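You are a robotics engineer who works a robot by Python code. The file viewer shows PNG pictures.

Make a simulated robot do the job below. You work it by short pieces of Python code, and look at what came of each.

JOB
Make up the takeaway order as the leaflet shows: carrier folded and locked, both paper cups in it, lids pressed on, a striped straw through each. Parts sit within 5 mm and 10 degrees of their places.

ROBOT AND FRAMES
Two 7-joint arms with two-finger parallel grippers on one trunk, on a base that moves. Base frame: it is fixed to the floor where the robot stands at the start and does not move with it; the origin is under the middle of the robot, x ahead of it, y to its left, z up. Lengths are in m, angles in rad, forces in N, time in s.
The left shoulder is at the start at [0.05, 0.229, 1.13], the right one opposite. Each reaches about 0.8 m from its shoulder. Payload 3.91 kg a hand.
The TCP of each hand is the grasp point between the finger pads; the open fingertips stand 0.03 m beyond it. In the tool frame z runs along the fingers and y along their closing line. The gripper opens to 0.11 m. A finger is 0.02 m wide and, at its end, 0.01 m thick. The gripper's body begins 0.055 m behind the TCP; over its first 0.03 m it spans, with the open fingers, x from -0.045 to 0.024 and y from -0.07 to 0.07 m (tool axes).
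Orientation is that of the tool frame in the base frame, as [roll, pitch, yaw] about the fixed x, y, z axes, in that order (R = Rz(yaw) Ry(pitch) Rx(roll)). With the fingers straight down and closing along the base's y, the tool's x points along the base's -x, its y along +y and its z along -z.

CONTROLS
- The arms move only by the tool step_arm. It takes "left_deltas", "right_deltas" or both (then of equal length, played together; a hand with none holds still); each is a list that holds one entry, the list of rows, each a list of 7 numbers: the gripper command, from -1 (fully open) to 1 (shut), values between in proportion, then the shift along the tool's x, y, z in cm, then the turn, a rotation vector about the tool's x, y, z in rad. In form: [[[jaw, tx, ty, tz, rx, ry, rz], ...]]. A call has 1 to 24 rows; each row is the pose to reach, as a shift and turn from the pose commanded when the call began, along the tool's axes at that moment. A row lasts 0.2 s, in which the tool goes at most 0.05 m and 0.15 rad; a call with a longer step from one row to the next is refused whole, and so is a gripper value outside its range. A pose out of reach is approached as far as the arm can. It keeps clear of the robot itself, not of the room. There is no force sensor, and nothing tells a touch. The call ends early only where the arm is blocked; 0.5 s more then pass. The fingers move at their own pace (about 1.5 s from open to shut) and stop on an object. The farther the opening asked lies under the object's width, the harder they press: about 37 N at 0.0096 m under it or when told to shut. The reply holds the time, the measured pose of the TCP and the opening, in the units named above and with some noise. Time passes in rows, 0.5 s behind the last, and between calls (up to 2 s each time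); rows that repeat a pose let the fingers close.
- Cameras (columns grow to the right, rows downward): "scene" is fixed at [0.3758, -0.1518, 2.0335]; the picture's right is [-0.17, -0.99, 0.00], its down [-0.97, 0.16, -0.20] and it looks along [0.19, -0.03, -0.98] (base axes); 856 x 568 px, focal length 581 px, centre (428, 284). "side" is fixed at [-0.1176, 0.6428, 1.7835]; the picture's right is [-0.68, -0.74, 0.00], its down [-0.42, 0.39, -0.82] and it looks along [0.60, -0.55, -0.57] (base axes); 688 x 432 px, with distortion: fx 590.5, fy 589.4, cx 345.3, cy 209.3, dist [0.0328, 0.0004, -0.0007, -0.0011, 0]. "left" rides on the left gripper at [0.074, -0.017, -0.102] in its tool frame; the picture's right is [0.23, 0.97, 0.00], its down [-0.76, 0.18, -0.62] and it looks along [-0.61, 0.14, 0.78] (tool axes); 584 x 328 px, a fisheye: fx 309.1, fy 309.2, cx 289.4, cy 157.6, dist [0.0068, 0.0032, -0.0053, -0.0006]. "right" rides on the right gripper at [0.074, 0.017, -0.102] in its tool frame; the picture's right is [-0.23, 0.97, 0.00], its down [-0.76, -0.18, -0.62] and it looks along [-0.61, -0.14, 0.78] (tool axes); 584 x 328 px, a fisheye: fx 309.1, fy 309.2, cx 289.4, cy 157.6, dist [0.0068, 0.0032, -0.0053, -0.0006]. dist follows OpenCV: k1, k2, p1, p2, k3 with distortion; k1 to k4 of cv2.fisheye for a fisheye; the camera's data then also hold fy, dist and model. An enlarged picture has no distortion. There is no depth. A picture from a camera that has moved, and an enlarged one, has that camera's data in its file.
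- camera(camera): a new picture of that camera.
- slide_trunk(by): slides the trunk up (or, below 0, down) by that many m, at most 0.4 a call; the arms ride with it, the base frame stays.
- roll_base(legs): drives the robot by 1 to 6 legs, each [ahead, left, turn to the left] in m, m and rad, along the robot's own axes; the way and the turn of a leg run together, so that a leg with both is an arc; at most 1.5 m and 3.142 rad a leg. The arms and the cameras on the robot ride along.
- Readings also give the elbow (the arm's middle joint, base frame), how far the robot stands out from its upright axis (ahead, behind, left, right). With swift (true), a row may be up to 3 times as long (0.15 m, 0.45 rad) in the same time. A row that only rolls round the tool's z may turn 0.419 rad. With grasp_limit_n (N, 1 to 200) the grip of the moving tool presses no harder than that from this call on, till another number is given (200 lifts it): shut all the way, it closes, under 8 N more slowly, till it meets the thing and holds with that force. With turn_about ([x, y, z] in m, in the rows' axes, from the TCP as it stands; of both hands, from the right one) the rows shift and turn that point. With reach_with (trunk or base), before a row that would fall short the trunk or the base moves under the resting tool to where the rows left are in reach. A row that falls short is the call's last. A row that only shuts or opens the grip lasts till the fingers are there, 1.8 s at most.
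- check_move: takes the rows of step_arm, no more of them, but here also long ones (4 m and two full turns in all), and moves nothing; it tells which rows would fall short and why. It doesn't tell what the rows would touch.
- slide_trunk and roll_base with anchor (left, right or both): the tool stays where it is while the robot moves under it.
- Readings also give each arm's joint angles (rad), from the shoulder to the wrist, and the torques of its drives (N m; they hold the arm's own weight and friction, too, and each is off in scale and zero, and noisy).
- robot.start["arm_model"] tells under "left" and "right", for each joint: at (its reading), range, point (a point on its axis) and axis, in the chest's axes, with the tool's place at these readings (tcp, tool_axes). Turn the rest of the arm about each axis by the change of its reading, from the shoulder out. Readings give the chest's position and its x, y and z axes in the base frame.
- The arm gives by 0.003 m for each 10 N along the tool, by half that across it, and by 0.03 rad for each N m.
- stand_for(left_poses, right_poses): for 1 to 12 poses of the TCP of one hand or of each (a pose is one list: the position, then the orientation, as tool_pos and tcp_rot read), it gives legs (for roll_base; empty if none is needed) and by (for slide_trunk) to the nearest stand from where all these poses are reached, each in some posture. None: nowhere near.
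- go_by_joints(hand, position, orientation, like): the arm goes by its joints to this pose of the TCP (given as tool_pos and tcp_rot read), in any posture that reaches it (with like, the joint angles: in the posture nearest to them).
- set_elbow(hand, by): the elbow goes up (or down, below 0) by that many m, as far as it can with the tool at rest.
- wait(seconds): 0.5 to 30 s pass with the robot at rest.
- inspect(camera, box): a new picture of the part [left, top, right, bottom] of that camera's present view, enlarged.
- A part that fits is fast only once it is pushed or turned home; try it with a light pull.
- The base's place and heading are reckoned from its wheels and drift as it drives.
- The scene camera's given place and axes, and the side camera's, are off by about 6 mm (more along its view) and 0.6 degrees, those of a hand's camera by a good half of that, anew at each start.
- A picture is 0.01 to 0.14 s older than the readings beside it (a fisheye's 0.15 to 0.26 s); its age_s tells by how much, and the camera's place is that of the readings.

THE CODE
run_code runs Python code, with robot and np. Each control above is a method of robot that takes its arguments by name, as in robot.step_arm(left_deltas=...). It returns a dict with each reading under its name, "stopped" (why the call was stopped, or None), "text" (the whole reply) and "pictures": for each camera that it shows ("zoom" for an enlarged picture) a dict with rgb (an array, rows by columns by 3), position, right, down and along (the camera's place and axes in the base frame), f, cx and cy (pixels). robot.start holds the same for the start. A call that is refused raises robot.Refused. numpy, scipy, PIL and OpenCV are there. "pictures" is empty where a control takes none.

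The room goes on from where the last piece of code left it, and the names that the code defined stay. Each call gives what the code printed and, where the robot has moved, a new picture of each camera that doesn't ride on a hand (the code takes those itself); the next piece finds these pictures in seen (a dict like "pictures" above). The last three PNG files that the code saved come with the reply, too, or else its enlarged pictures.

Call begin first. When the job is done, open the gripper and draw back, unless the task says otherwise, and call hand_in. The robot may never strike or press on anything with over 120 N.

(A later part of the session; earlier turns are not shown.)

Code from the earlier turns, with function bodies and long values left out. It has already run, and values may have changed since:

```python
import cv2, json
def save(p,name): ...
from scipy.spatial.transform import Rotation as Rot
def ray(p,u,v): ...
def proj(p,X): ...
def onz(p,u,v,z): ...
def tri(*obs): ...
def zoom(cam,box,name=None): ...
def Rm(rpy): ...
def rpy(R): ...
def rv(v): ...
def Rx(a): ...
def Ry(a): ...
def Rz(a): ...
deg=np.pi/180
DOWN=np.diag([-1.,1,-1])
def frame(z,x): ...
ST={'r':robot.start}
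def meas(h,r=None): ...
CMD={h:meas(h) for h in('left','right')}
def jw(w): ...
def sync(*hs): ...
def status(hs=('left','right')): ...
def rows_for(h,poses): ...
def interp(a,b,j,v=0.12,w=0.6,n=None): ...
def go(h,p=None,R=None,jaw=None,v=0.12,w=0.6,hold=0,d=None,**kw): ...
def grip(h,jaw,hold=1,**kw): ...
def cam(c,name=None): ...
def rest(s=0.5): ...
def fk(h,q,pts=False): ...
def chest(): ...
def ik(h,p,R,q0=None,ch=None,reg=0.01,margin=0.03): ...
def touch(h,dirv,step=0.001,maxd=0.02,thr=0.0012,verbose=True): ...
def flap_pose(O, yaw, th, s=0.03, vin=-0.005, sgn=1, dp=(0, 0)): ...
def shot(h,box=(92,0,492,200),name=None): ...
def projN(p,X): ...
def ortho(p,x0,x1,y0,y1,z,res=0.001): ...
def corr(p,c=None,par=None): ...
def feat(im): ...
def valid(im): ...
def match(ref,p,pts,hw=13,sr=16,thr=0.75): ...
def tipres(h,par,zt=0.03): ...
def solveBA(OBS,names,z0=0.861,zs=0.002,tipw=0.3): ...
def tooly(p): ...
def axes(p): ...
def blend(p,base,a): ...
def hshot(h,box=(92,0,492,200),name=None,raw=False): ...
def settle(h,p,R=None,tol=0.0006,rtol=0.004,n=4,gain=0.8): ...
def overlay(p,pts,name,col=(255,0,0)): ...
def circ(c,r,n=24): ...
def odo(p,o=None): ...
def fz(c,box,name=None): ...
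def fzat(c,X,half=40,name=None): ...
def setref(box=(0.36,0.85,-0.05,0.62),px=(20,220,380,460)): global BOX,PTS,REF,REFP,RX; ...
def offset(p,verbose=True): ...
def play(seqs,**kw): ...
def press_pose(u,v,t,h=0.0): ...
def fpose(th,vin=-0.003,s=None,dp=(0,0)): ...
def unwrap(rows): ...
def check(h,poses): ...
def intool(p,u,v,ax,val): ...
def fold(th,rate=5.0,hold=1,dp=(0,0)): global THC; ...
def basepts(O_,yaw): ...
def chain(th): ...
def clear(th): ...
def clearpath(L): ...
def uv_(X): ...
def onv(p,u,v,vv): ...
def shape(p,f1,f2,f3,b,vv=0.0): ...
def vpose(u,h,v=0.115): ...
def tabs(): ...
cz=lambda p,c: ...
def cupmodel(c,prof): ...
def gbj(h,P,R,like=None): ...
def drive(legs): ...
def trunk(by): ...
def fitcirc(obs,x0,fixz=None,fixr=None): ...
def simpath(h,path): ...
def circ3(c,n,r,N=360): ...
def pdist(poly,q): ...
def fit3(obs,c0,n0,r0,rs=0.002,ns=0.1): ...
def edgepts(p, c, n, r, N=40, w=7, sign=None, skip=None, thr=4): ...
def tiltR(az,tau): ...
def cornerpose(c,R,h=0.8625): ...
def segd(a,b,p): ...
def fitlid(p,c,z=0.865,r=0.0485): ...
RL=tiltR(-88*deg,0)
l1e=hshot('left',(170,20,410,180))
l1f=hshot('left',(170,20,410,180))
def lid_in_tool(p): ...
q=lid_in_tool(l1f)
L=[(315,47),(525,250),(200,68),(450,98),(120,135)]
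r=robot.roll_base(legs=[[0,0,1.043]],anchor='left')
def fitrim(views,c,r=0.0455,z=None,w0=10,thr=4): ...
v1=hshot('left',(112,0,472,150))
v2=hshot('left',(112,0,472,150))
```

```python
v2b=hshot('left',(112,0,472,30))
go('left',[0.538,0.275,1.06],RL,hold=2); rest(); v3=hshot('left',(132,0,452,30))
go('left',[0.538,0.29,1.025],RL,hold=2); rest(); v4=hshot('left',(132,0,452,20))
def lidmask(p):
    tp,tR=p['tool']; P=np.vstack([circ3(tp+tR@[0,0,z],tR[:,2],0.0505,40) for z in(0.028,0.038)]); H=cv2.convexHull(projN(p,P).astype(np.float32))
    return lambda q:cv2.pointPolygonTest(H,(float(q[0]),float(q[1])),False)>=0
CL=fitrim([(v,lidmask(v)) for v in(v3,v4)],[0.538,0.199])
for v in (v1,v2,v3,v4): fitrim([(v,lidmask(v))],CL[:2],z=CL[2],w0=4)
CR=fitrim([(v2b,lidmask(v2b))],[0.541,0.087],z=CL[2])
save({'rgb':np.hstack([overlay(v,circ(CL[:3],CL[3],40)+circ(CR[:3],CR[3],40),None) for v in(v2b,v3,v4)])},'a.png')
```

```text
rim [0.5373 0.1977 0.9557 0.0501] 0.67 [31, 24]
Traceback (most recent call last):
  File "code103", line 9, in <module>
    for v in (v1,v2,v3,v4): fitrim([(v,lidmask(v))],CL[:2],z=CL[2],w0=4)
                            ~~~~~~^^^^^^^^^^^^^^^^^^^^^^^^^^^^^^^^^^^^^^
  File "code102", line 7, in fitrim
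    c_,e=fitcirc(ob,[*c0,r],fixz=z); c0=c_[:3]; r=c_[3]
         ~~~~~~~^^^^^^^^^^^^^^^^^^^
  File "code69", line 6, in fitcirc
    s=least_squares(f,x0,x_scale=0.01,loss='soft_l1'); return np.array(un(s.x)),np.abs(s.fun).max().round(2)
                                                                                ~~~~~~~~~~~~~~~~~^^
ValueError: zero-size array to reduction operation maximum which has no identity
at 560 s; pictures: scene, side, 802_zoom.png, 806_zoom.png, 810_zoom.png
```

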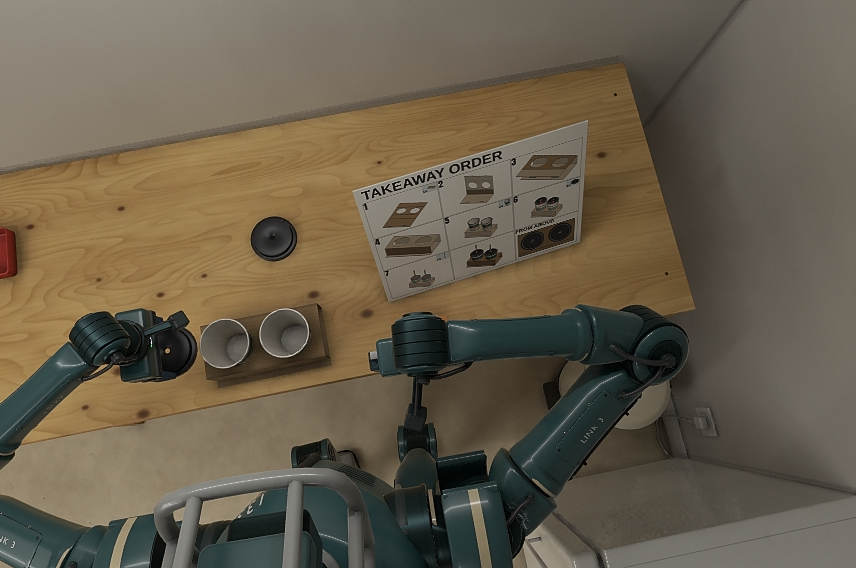

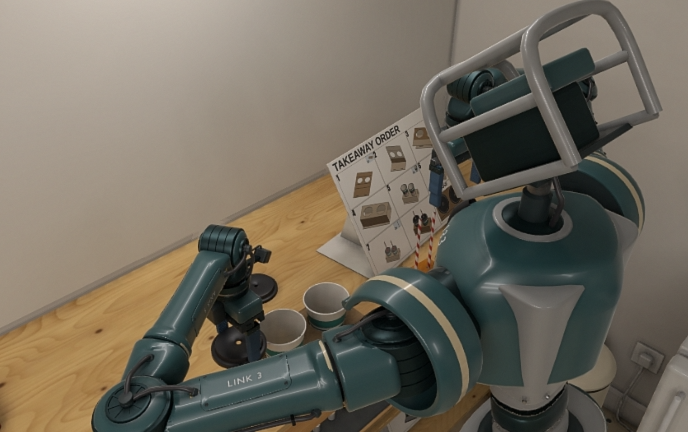

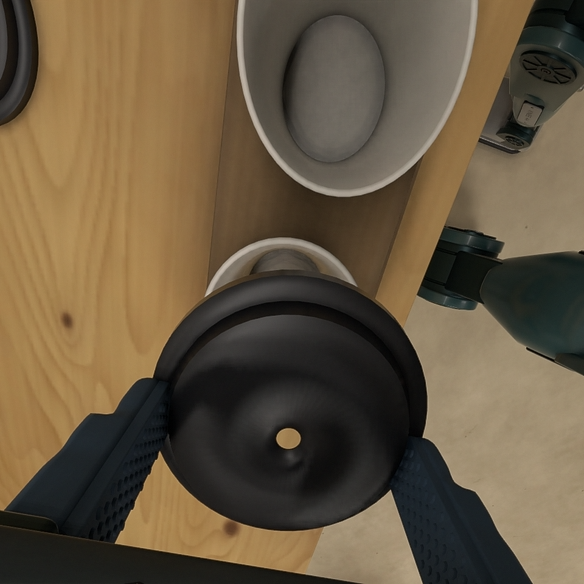

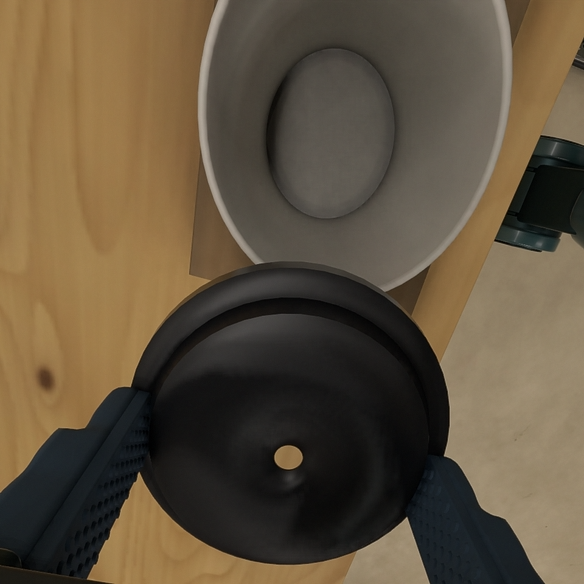

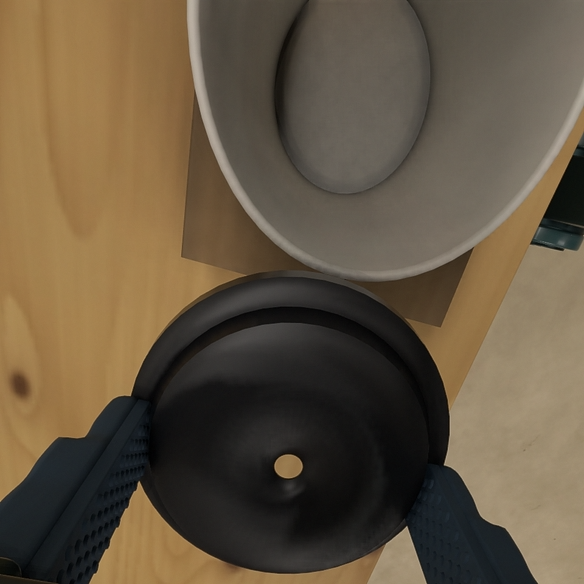

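```python
ZR=0.968
for v in (v1,v2,v3,v4): fitrim([(v,lidmask(v))],[0.5375,0.1985],z=ZR,w0=8)
CL=fitrim([(v,lidmask(v)) for v in(v1,v2,v3,v4)],[0.5375,0.1985],z=ZR,w0=8)
fitrim([(v,lidmask(v)) for v in(v1,v2,v3,v4)],[0.5375,0.1985],w0=8)
CR=fitrim([(v2b,lidmask(v2b))],[0.541,0.087],z=ZR)
save({'rgb':np.hstack([overlay(v,circ(CL[:3],CL[3],40)+circ(CR[:3],CR[3],40),None) for v in(v2b,v3,v4)])},'a.png')
```

```text
rim [0.5385 0.1984 0.968  0.0471] 0.2 [30]
rim [0.5387 0.2002 0.968  0.0464] 0.25 [19]
rim [0.5383 0.1984 0.968  0.0469] 0.24 [31]
rim [0.539  0.1991 0.968  0.0471] 0.21 [15]
rim [0.5383 0.1997 0.968  0.0463] 0.91 [30, 19, 23, 19]
rim [0.5388 0.1993 0.9723 0.0458] 0.66 [30, 19, 30, 15]
rim [0.5401 0.0878 0.968  0.0464] 0.22 [35]
at 560 s; pictures: a.png
```

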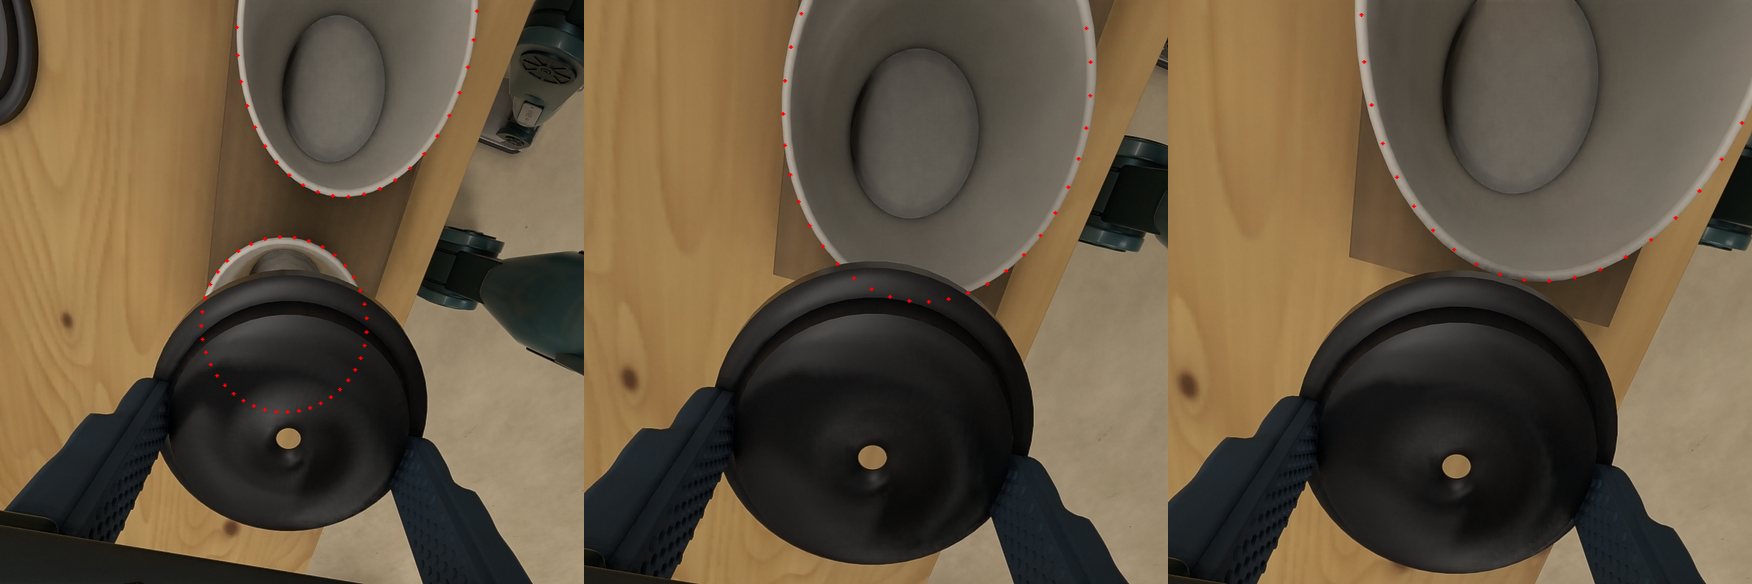

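```python
CL=np.array([0.5387,0.1994]); CR=np.array([0.5403,0.0875])
go('left',[*CL,1.035],RL,v=0.06,hold=1)
go('left',[*CL,1.015],RL,v=0.02,hold=2); print(settle('left',[*CL,1.015],RL,n=5,gain=0.6)); rest(); status(['left'])
v5=hshot('left',(170,0,410,120),name='a.png'); Sz=fzat('scene',[*CL,0.97],28,'b.png'); Dz=fzat('side',[*CL,0.97],40,'c.png')
```

```text
[-0.7  1.  -0.1]
left p [0.5395 0.1984 1.015 ] err mm [ 0.1 -0.   0. ] rot err [-0.001 -0.002 -0.   ] w 0.0811 q [1.337, 0.846, -1.393, 2.105, -1.703, 1.649, -0.298] tq [9.78, 0.62, 3.97, -0.13, -0.04, -0.02, -0.06]
at 567 s; pictures: scene, side, a.png, b.png, c.png
```

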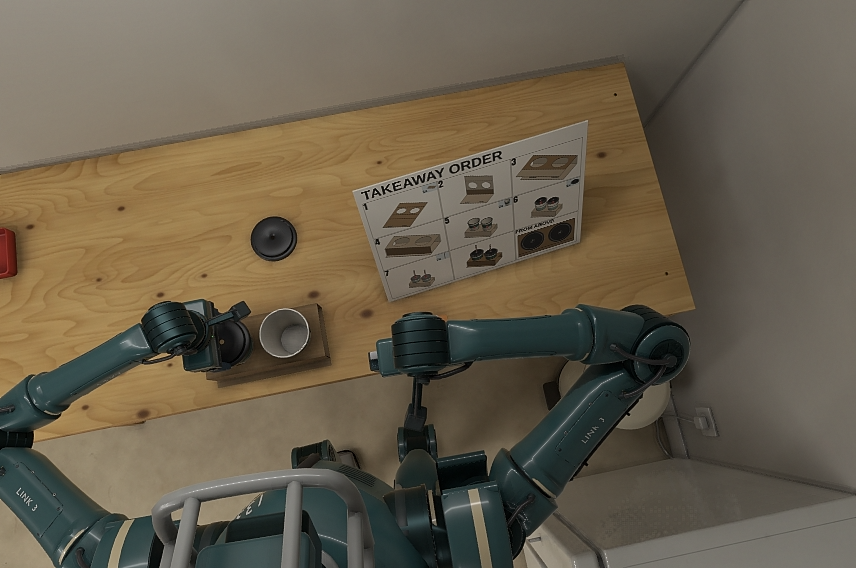

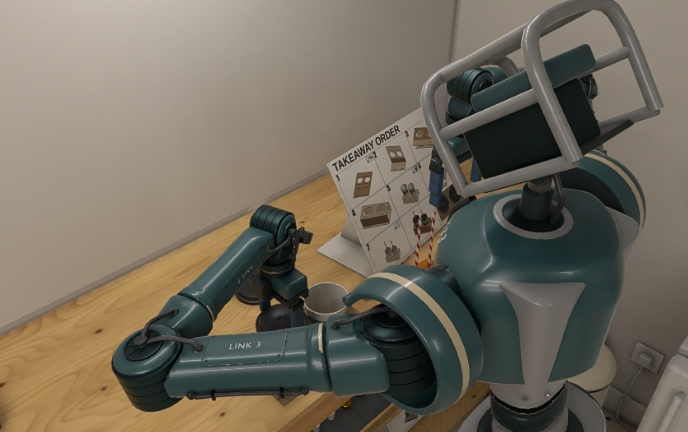

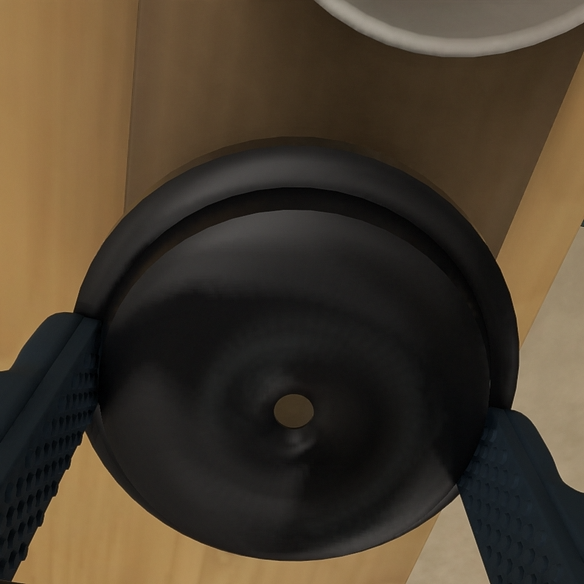

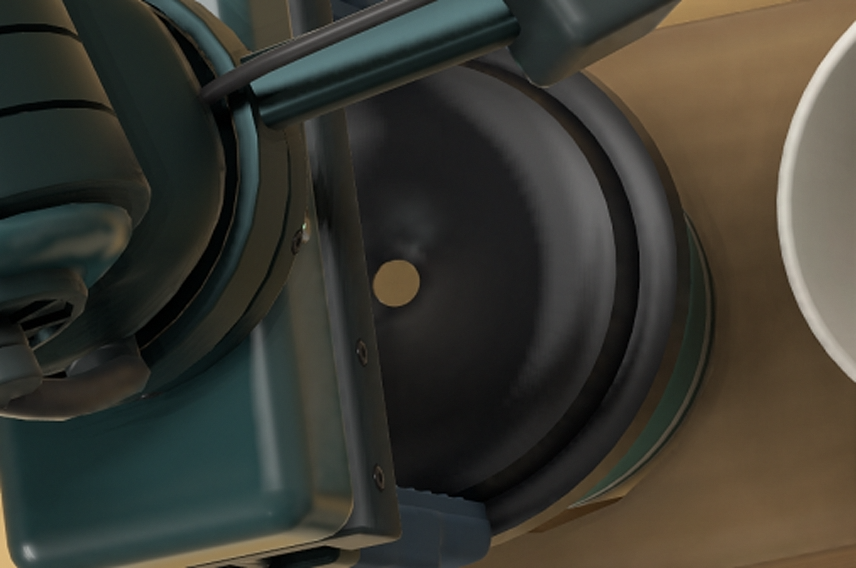

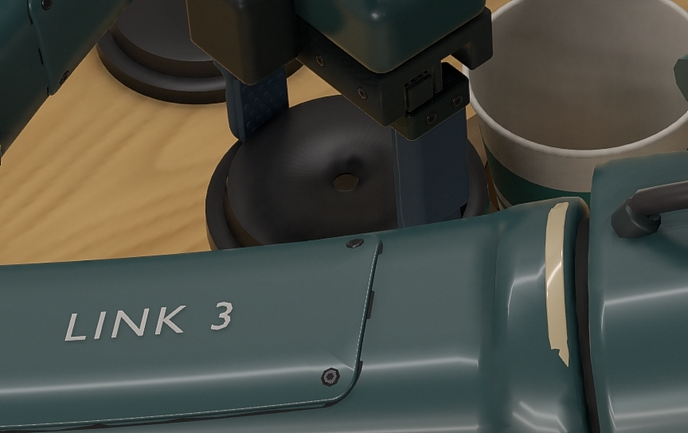

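```python
def Fz_est(h,tq0):
    r=ST['r']; q=np.array(r[h+'_joint angles']); c,Rc=chest(); J=[]
    for i in range(7):
        dq=np.zeros(7);dq[i]=1e-4; J.append(Rc@(fk(h,q+dq)[0]-fk(h,q)[0])/1e-4)
    J=np.array(J); return -np.linalg.lstsq(J[:5],(np.array(r[h+'_joint torques'])-tq0)[:5],rcond=None)[0]
def tq_avg(h,n=3):
    T=[]
    for i in range(n): rest(0.5); T.append(ST['r'][h+'_joint torques'])
    return np.mean(T,0)
def creep(h,n,step,tq0,fmax=8,tgt=None):
    for i in range(n):
        go(h,d=[0,0,-step],v=0.01); p_,R_=meas(h); F=Fz_est(h,tq0)
        print(p_,'lag',round((p_[2]-CMD[h][0][2])*1000,1),'F',F.round(1),'rot',Rot.from_matrix(R_@CMD[h][1].T).as_rotvec().round(3),ST['r'][h+'_gripper_width'])
        if F[2]>fmax: break
go('left',d=[-0.0006,0.0008,-0.003],v=0.01,hold=1); tq0=tq_avg('left'); status(['left'])
creep('left',12,0.001,tq0,fmax=7)
v6=hshot('left',(170,0,410,120),name='a.png')
```

```text
left p [0.5371 0.2007 1.0106] err mm [-1.7  1.5 -1.4] rot err [-0.001 -0.002 -0.   ] w 0.0811 q [1.33, 0.852, -1.396, 2.107, -1.712, 1.642, -0.302] tq [9.56, 0.66, 3.71, 0.2, -0.02, -0.02, -0.04]
[0.5374 0.2004 1.0097] lag -1.3 F [ 1.2 -0.9 -0.4] rot [-0.001 -0.002 -0.   ] 0.0811
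[0.5374 0.2004 1.0094] lag -0.6 F [-0.8  0.6  1.4] rot [-0.001 -0.002 -0.   ] 0.0811
[0.5366 0.2011 1.0081] lag -0.9 F [-0.9  1.4 -0.4] rot [ 0.001 -0.002 -0.   ] 0.0811
[0.538  0.2014 1.0075] lag -0.5 F [-0.7  0.4  1.3] rot [-0.001 -0.002 -0.   ] 0.0811
[0.5373 0.2013 1.0066] lag -0.4 F [-1.2  1.5  1.3] rot [-0.001 -0.002 -0.   ] 0.0811
[0.5373 0.2013 1.0066] lag 0.6 F [-1.   1.3  3.9] rot [ 0.001 -0.002 -0.   ] 0.0811
[0.5373 0.2011 1.0067] lag 1.7 F [-2.5  2.4  9.1] rot [ 0.001 -0.002 -0.   ] 0.0811
at 572 s; pictures: scene, side, a.png
```

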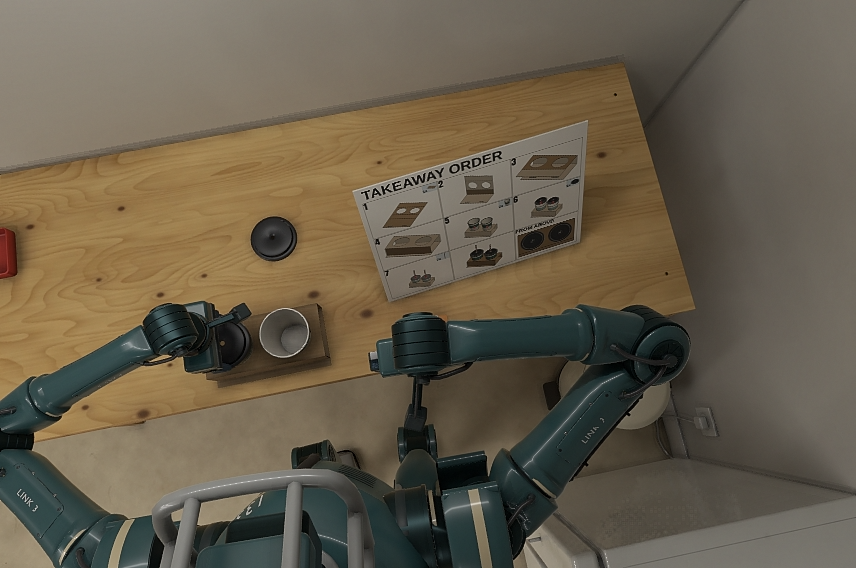

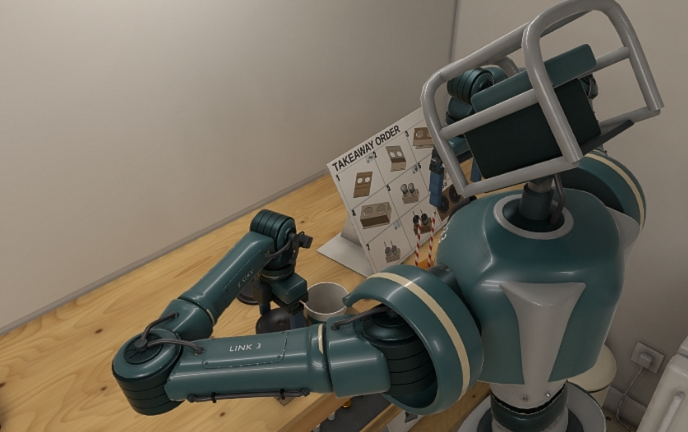

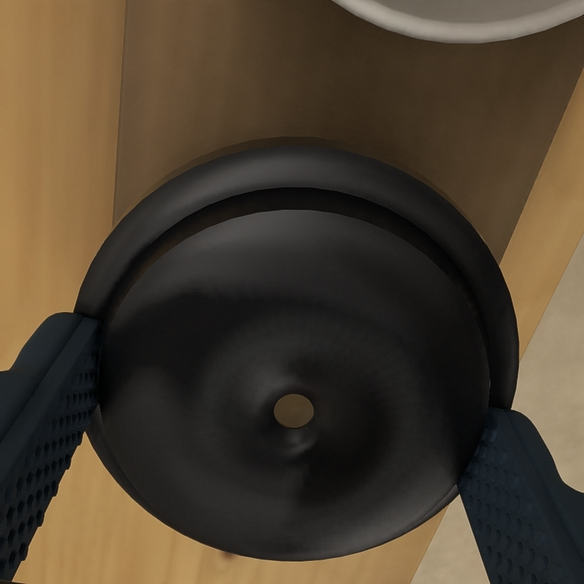

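```python
go('left',d=[0,0,0.009],v=0.01,hold=1)
def obs_pose(camp,az,pitch):
    R=tiltR(az*deg,(90-pitch)*deg); return np.array(camp)-R@np.array([0.074,0.019,-0.103]),R
Po,Ro=obs_pose([0.42,0.0,1.035],58,35); print(Po,Po+Ro@[0,0,0.03],Po-0.19*Ro[:,2])
pth=[([0.42,-0.1,1.13],tiltR(120*deg,0)),(Po+[-0.01,-0.02,0.14],tiltR(70*deg,30*deg)),(Po+[0,0,0.05],Ro),(Po,Ro)]
print(check('right',pth)); simpath('right',pth)
```

```text
[0.4261 0.0456 0.9153] [0.4391 0.0665 0.8981] [ 0.3436 -0.0864  1.0243]
right hand would fall short: row 3, 4 (row 3: joint 4 at its end (1 is at the shoulder); short by 0.093 m and 0.541 rad; another posture of the arm reaches the last pose; with reach_with the robot looks for a place from which the rows are in reach)
right [ 1.9   0.75 -1.51  2.43 -1.19  1.58 -0.4 ] 0.0 0.0 elbow [ 0.4375 -0.4     1.3107]
right [ 1.55  0.53 -1.6   2.48 -1.95  1.19  0.8 ] 0.0067 0.029 elbow [ 0.4879 -0.3422  1.2252]
right [-0.36  0.12 -0.59  2.47 -2.83  1.23 -0.44] 0.0018 0.019 elbow [ 0.1179 -0.2292  0.9362]
right [-0.54 -0.06 -0.46  2.35 -2.79  1.12 -0.77] 0.0 0.0 elbow [ 0.0651 -0.1782  0.9582]
at 574 s; pictures: scene, side
```

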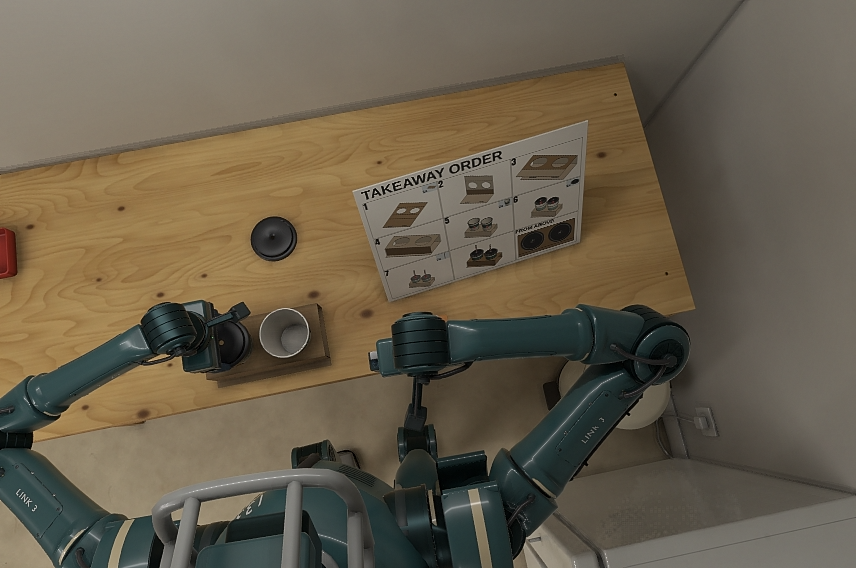

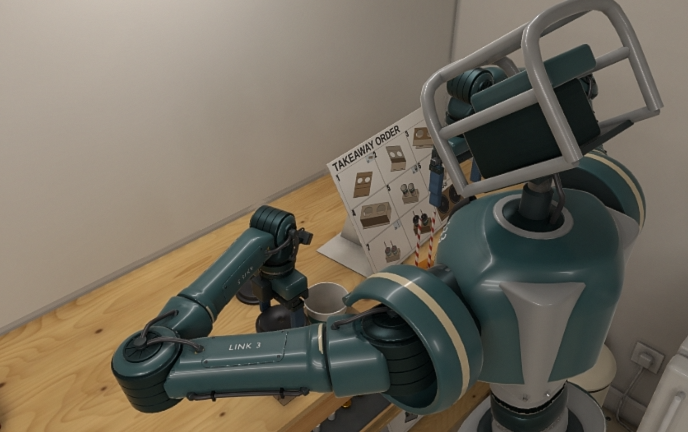

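```python
def obs2(camp,az,tau):
    z=np.array([np.sin(tau*deg)*np.cos(az*deg),np.sin(tau*deg)*np.sin(az*deg),-np.cos(tau*deg)]); R=frame(z,[-np.sin(az*deg),np.cos(az*deg),0])
    return np.array(camp)-R@np.array([0.074,0.019,-0.103]),R
Po,Ro=obs2([0.372,0.04,1.025],52,30); print(Po,Po+Ro@[0,0,0.03])
pth=[([0.43,-0.02,1.1],Rz(-30*deg)@DOWN),(Po+[0,0,0.07],Ro),(Po,Ro)]
t=check('right',pth); print(t); simpath('right',pth)
if 'every row' in t:
    for P,R in pth: go('right',P,R,jaw=jw(0.004),v=0.08); print(ST['r']['right_elbow'])
    print(settle('left',[*CL,1.014],RL,n=4,gain=0.6)); rest()
    o1=cam('right','a.png'); u,v=proj(o1,[*CL,0.975]); print(u,v)
```

```text
[0.4519 0.0221 0.9263] [0.4611 0.0339 0.9003]
every row is in reach
right [ 1.79  0.43 -1.54  2.27 -1.34  1.54 -0.77] 0.0 0.0 elbow [ 0.4934 -0.3138  1.2953]
right [ 1.44  0.51 -1.78  2.44 -2.32  1.24 -0.42] 0.0 0.0 elbow [ 0.4879 -0.3365  1.1916]
right [ 1.29  0.5  -1.91  2.34 -2.57  1.16 -0.42] 0.0 0.0 elbow [ 0.4779 -0.3358  1.1467]
[0.4923, -0.3129, 1.2962]
[0.4899, -0.3337, 1.2025]
[0.4862, -0.33, 1.1561]
[ 0.  -0.5  0.2]
570.0222480030025 -6.576043730022462
at 583 s; pictures: scene, side, a.png
```

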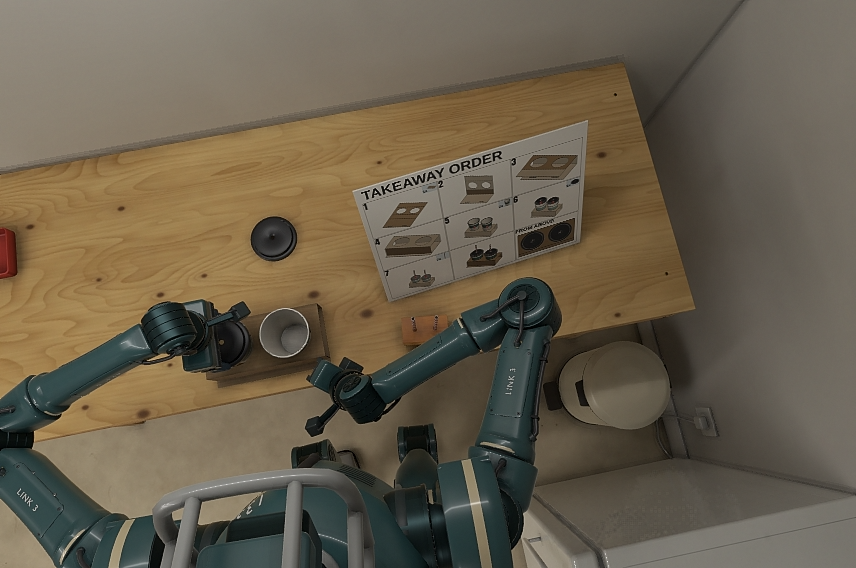

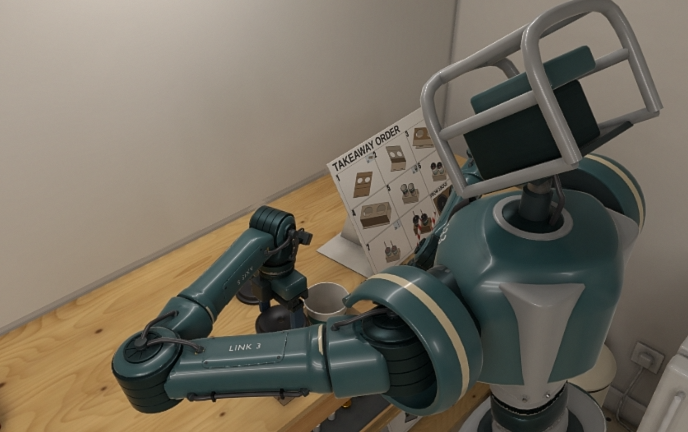

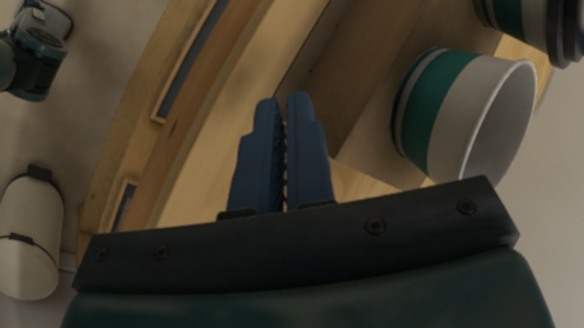

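```python
o2=hshot('right',(480,0,584,70))
def upright(p,gain=1.5):
    c=np.array([292,292.]); X=p['position']+p['along']*0.3; d=projN(p,X+[0,0,0.01])-projN(p,X); a=np.degrees(np.arctan2(d[0],-d[1]))
    M=cv2.getRotationMatrix2D((292,292),a,1.0); return cv2.warpAffine(np.clip(p['rgb']*gain,0,255).astype(np.uint8),M,(584,584))
o3=hshot('right',(504,0,584,20))
save({'rgb':np.hstack([upright(o2),upright(o3)])},'a.png')
```

```text
at 583 s; pictures: a.png
```

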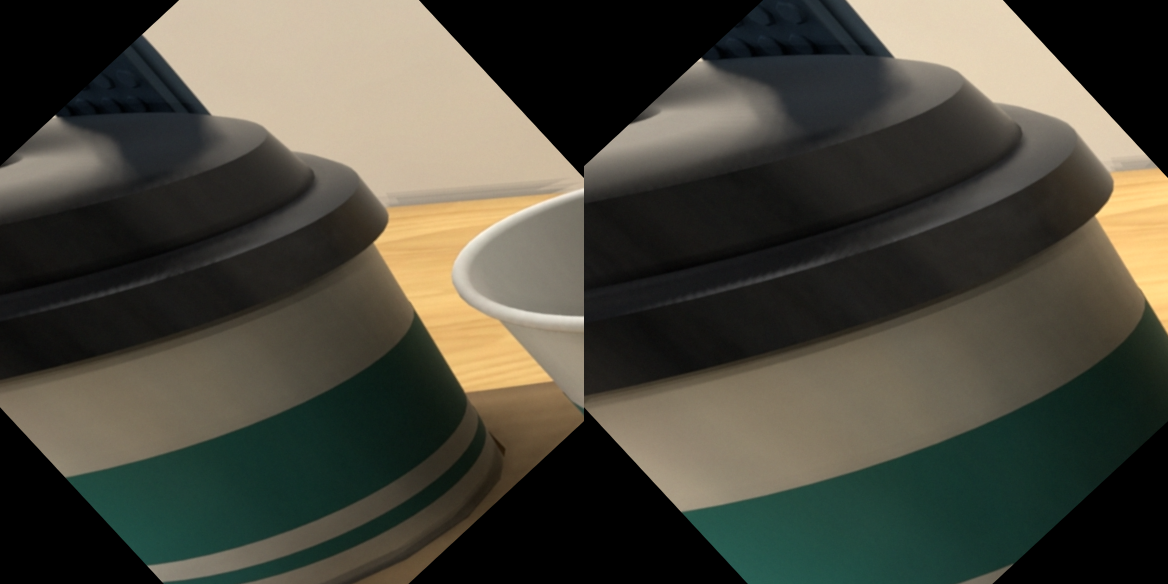

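```python
o4=hshot('right',(380,0,584,190))
tp,tR=meas('left')
pts=circ([tp[0],tp[1],tp[2]-0.0375],0.0483,40)
im=overlay(o4,pts,None); o5=dict(o4,rgb=im)
im=overlay(o5,circ([*CR,0.970],0.046,40)+circ([*CR,0.9495],0.0418,40)+circ([*CL,0.9495],0.0418,40),None,(0,255,255))
save({'rgb':cv2.resize(np.clip(im*1.4,0,255).astype(np.uint8),None,fx=1.6,fy=1.6)},'a.png')
Sz=fzat('scene',[*CL,0.97],28,'b.png')
```

```text
at 583 s; pictures: a.png, b.png
```

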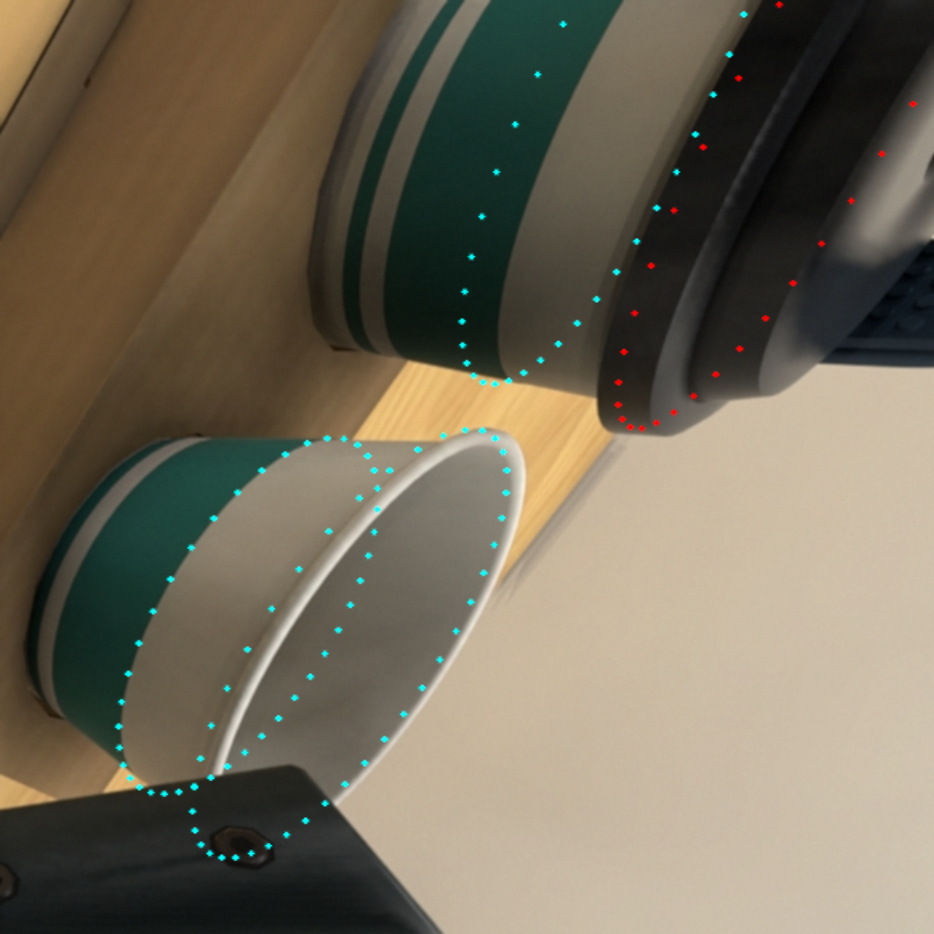

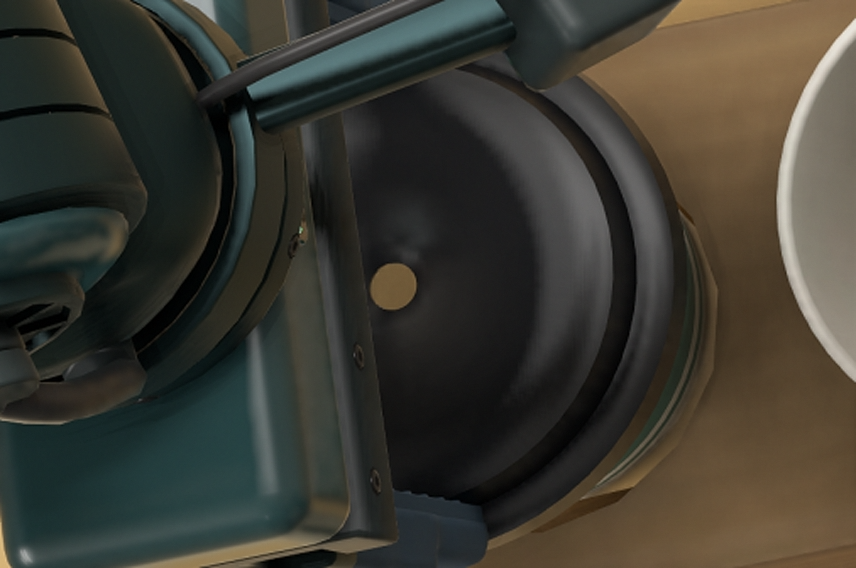

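```python
go('left',d=[0,0,-0.005],v=0.008,hold=1); tq0=tq_avg('left')
creep('left',10,0.001,tq0,fmax=15)
o2=hshot('right',(480,0,584,70)); save({'rgb':upright(o2)},'a.png')
```

```text
[0.5384 0.1998 1.0077] lag 0.5 F [-0.6  1.1  1.5] rot [-0.002 -0.003 -0.003] 0.0811
[0.5374 0.1984 1.0081] lag 1.9 F [ 1.2 -1.1  1.9] rot [-0.004 -0.005 -0.003] 0.0811
[0.5367 0.2008 1.0075] lag 2.3 F [ 0.2 -1.3  3.3] rot [-0.004 -0.005 -0.003] 0.0811
[0.5363 0.2007 1.0075] lag 3.3 F [ 2.2 -1.1  4.5] rot [-0.004 -0.009 -0.003] 0.0811
[0.5366 0.201  1.0074] lag 4.2 F [-0.6 -0.1  7.7] rot [-0.006 -0.007 -0.003] 0.0811
[0.5367 0.2007 1.0073] lag 5.1 F [-0.9  0.8 12.3] rot [-0.004 -0.007 -0.003] 0.0811
[0.5368 0.2008 1.0073] lag 6.1 F [-0.9 -1.2 14.5] rot [-0.004 -0.001 -0.003] 0.0811
[0.5369 0.2007 1.0072] lag 7.0 F [-2.1  2.7 18. ] rot [-0.004 -0.001 -0.003] 0.0811
at 590 s; pictures: scene, side, a.png
```

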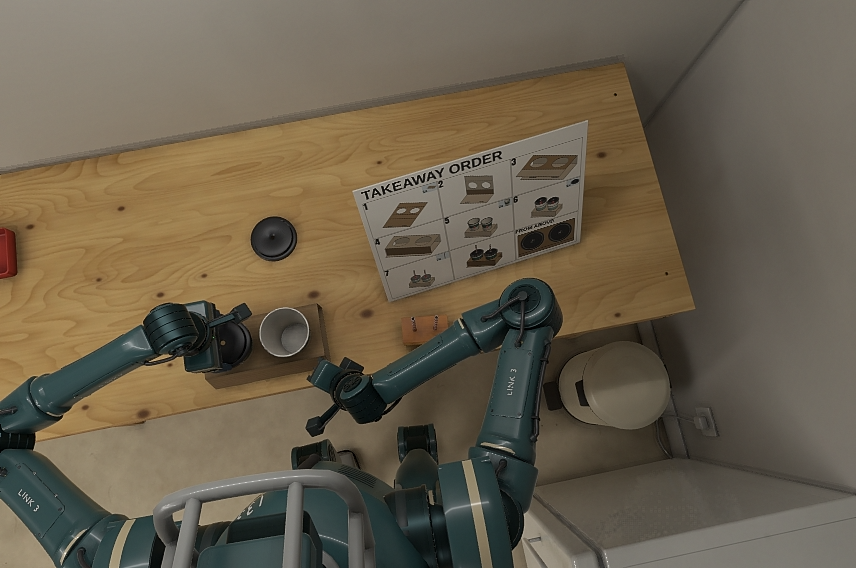

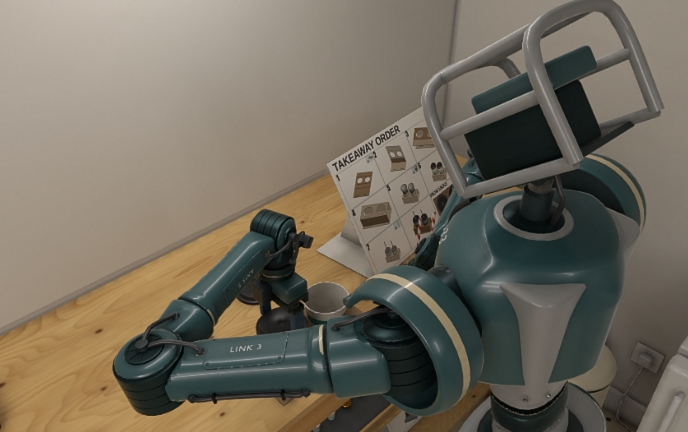

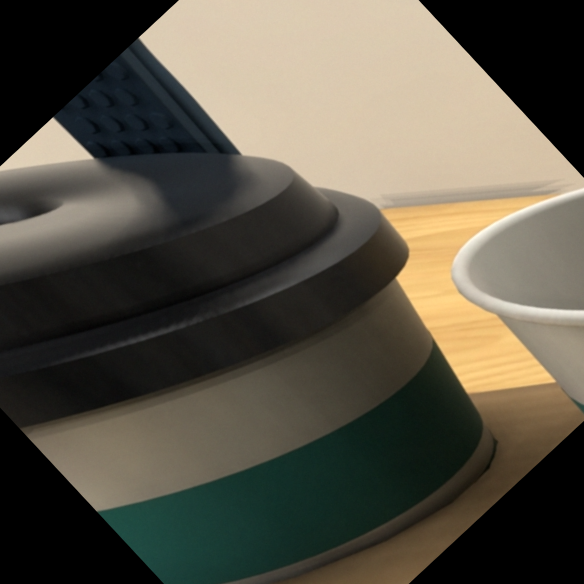

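```python
go('left',d=[0,0,0.0065],v=0.01,hold=1); status(['left'])
grip('left',jw(0.09),hold=2); go('left',d=[0,0,0.05],v=0.04); rest()
o4=hshot('right',(400,0,584,170)); save({'rgb':cv2.resize(np.clip(o4['rgb']*1.5,0,255).astype(np.uint8),None,fx=2,fy=2,interpolation=cv2.INTER_CUBIC)},'a.png')
v7=hshot('left',(150,0,430,80),name='b.png')
def profile(p,c,rfun,zs,da=0):
    d=p['position'][:2]-c; a=np.arctan2(d[1],d[0])+da
    P=np.array([[c[0]+rfun(z)*np.cos(a),c[1]+rfun(z)*np.sin(a),z] for z in zs]); uv=projN(p,P).astype(np.float32)
    return cv2.remap(np.asarray(p['rgb']).astype(np.uint8),uv[:,0][None],uv[:,1][None],cv2.INTER_LINEAR)[0],uv
zs=np.arange(0.92,0.99,0.001)
A,ua=profile(o4,np.array([0.5372,0.2005]),lambda z:0.0295+(z-0.862)*0.128 if z<0.964 else 0.0483,zs,0.6); B,ub=profile(o4,CR,lambda z:0.0295+(z-0.862)*0.128 if z<0.969 else 0.046,zs,0.0)
for z,a,b in zip(zs,A,B):
    if z>0.94: print(round(z,3),a,b)
```

```text
left p [0.5369 0.2008 1.0073] err mm [-2.8  1.9  0.6] rot err [-0.004 -0.001 -0.003] w 0.0811 q [1.321, 0.85, -1.395, 2.107, -1.719, 1.641, -0.311] tq [7.77, 0.51, 2.45, -0.14, -0.15, -0.15, -0.03]
0.94 [ 8 15 10] [ 9 20 17]
0.941 [ 8 14 10] [ 9 23 19]
0.942 [ 7 14 10] [ 9 24 20]
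0.943 [ 7 14  9] [10 24 21]
0.944 [ 7 14  9] [ 9 25 20]
0.945 [ 7 15 10] [10 26 22]
0.946 [ 8 16 11] [10 26 22]
0.947 [ 8 15 11] [10 27 23]
0.948 [ 8 16 11] [10 28 23]
0.949 [ 8 17 11] [ 9 28 23]
0.95 [33 31 24] [12 30 25]
0.951 [34 30 23] [11 31 26]
0.952 [35 30 22] [29 37 32]
0.953 [35 30 24] [62 57 50]
0.954 [37 32 25] [61 57 49]
0.955 [38 33 25] [62 59 50]
0.956 [37 33 26] [63 59 49]
0.957 [37 33 27] [64 59 51]
0.958 [37 34 27] [66 60 51]
0.959 [38 33 26] [67 61 52]
0.96 [39 35 28] [68 62 52]
0.961 [39 36 28] [69 63 53]
0.962 [39 35 28] [71 64 53]
0.963 [39 35 29] [72 65 54]
0.964 [37 33 26] [71 64 53]
0.965 [39 35 27] [71 64 53]
0.966 [37 33 25] [71 64 53]
0.967 [34 30 23] [70 63 53]
0.968 [29 25 20] [69 62 51]
0.969 [21 20 17] [69 62 51]
0.97 [20 19 17] [69 62 51]
0.971 [21 20 17] [67 60 51]
0.972 [22 20 17] [64 58 48]
0.973 [22 21 19] [61 55 45]
0.974 [22 22 19] [65 59 48]
0.975 [23 22 19] [80 75 67]
0.976 [50 49 47] [123 119 111]
0.977 [53 51 50] [71 69 61]
0.978 [46 44 43] [67 62 55]
0.979 [23 23 23] [68 64 57]
0.98 [17 17 15] [71 67 58]
0.981 [22 21 19] [73 69 61]
0.982 [24 23 21] [73 69 60]
0.983 [26 25 22] [74 70 62]
0.984 [26 25 22] [75 72 63]
0.985 [25 24 22] [75 70 63]
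0.986 [25 25 23] [79 73 66]
0.987 [54 52 50] [80 76 68]
0.988 [62 61 56] [82 78 70]
0.989 [69 67 62] [85 80 72]
at 594 s; pictures: scene, side, a.png, b.png
```

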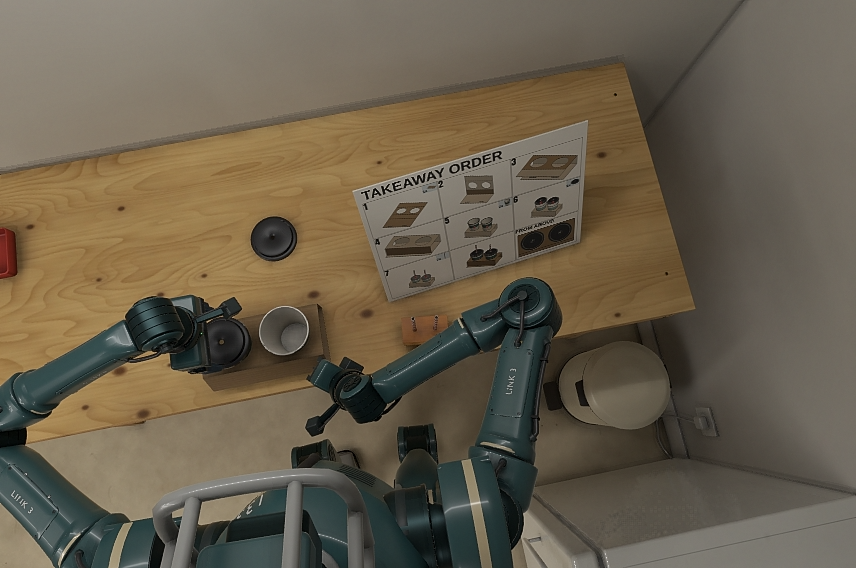

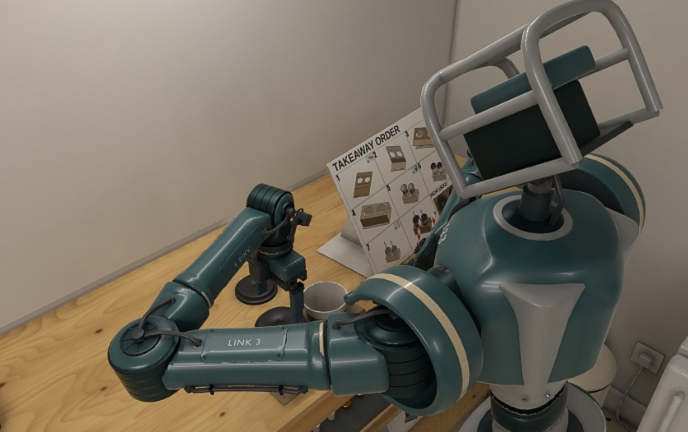

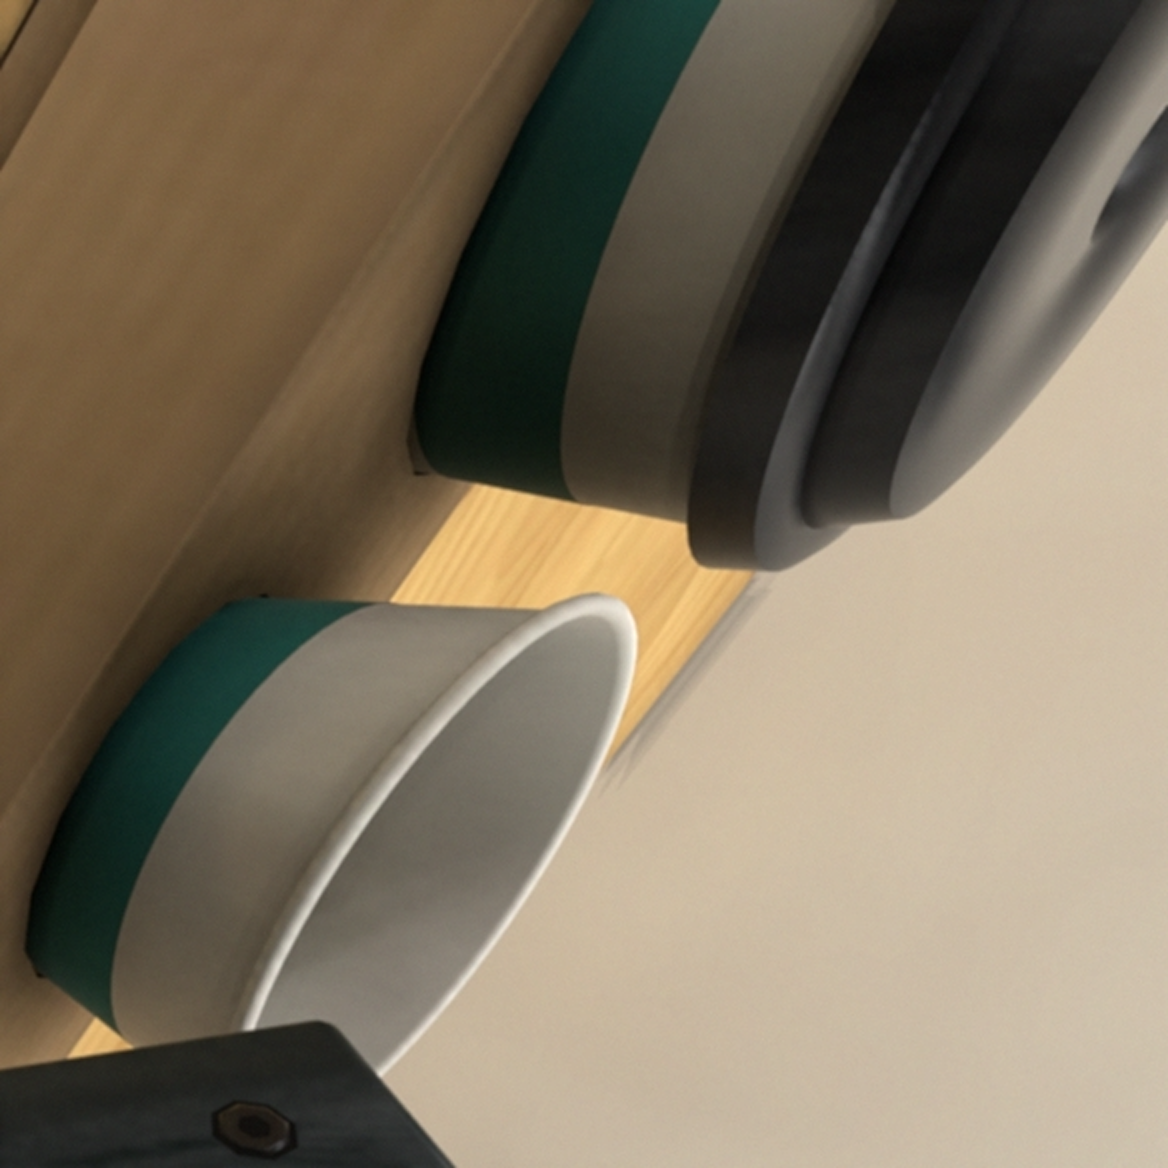

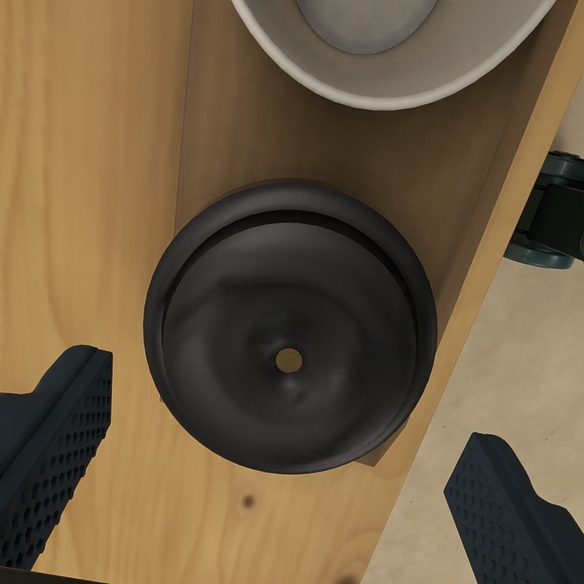

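```python
go('left',[0.56,0.36,1.1],RL,jaw=-1); rest()
Sz=fzat('scene',[0.52,0.15,0.9],50,'a.png'); o5=hshot('right',(200,0,500,150),name='b.png'); Dz=fz('side',[220,270,380,420],'c.png')
```

```text
at 596 s; pictures: scene, side, a.png, b.png, c.png
```

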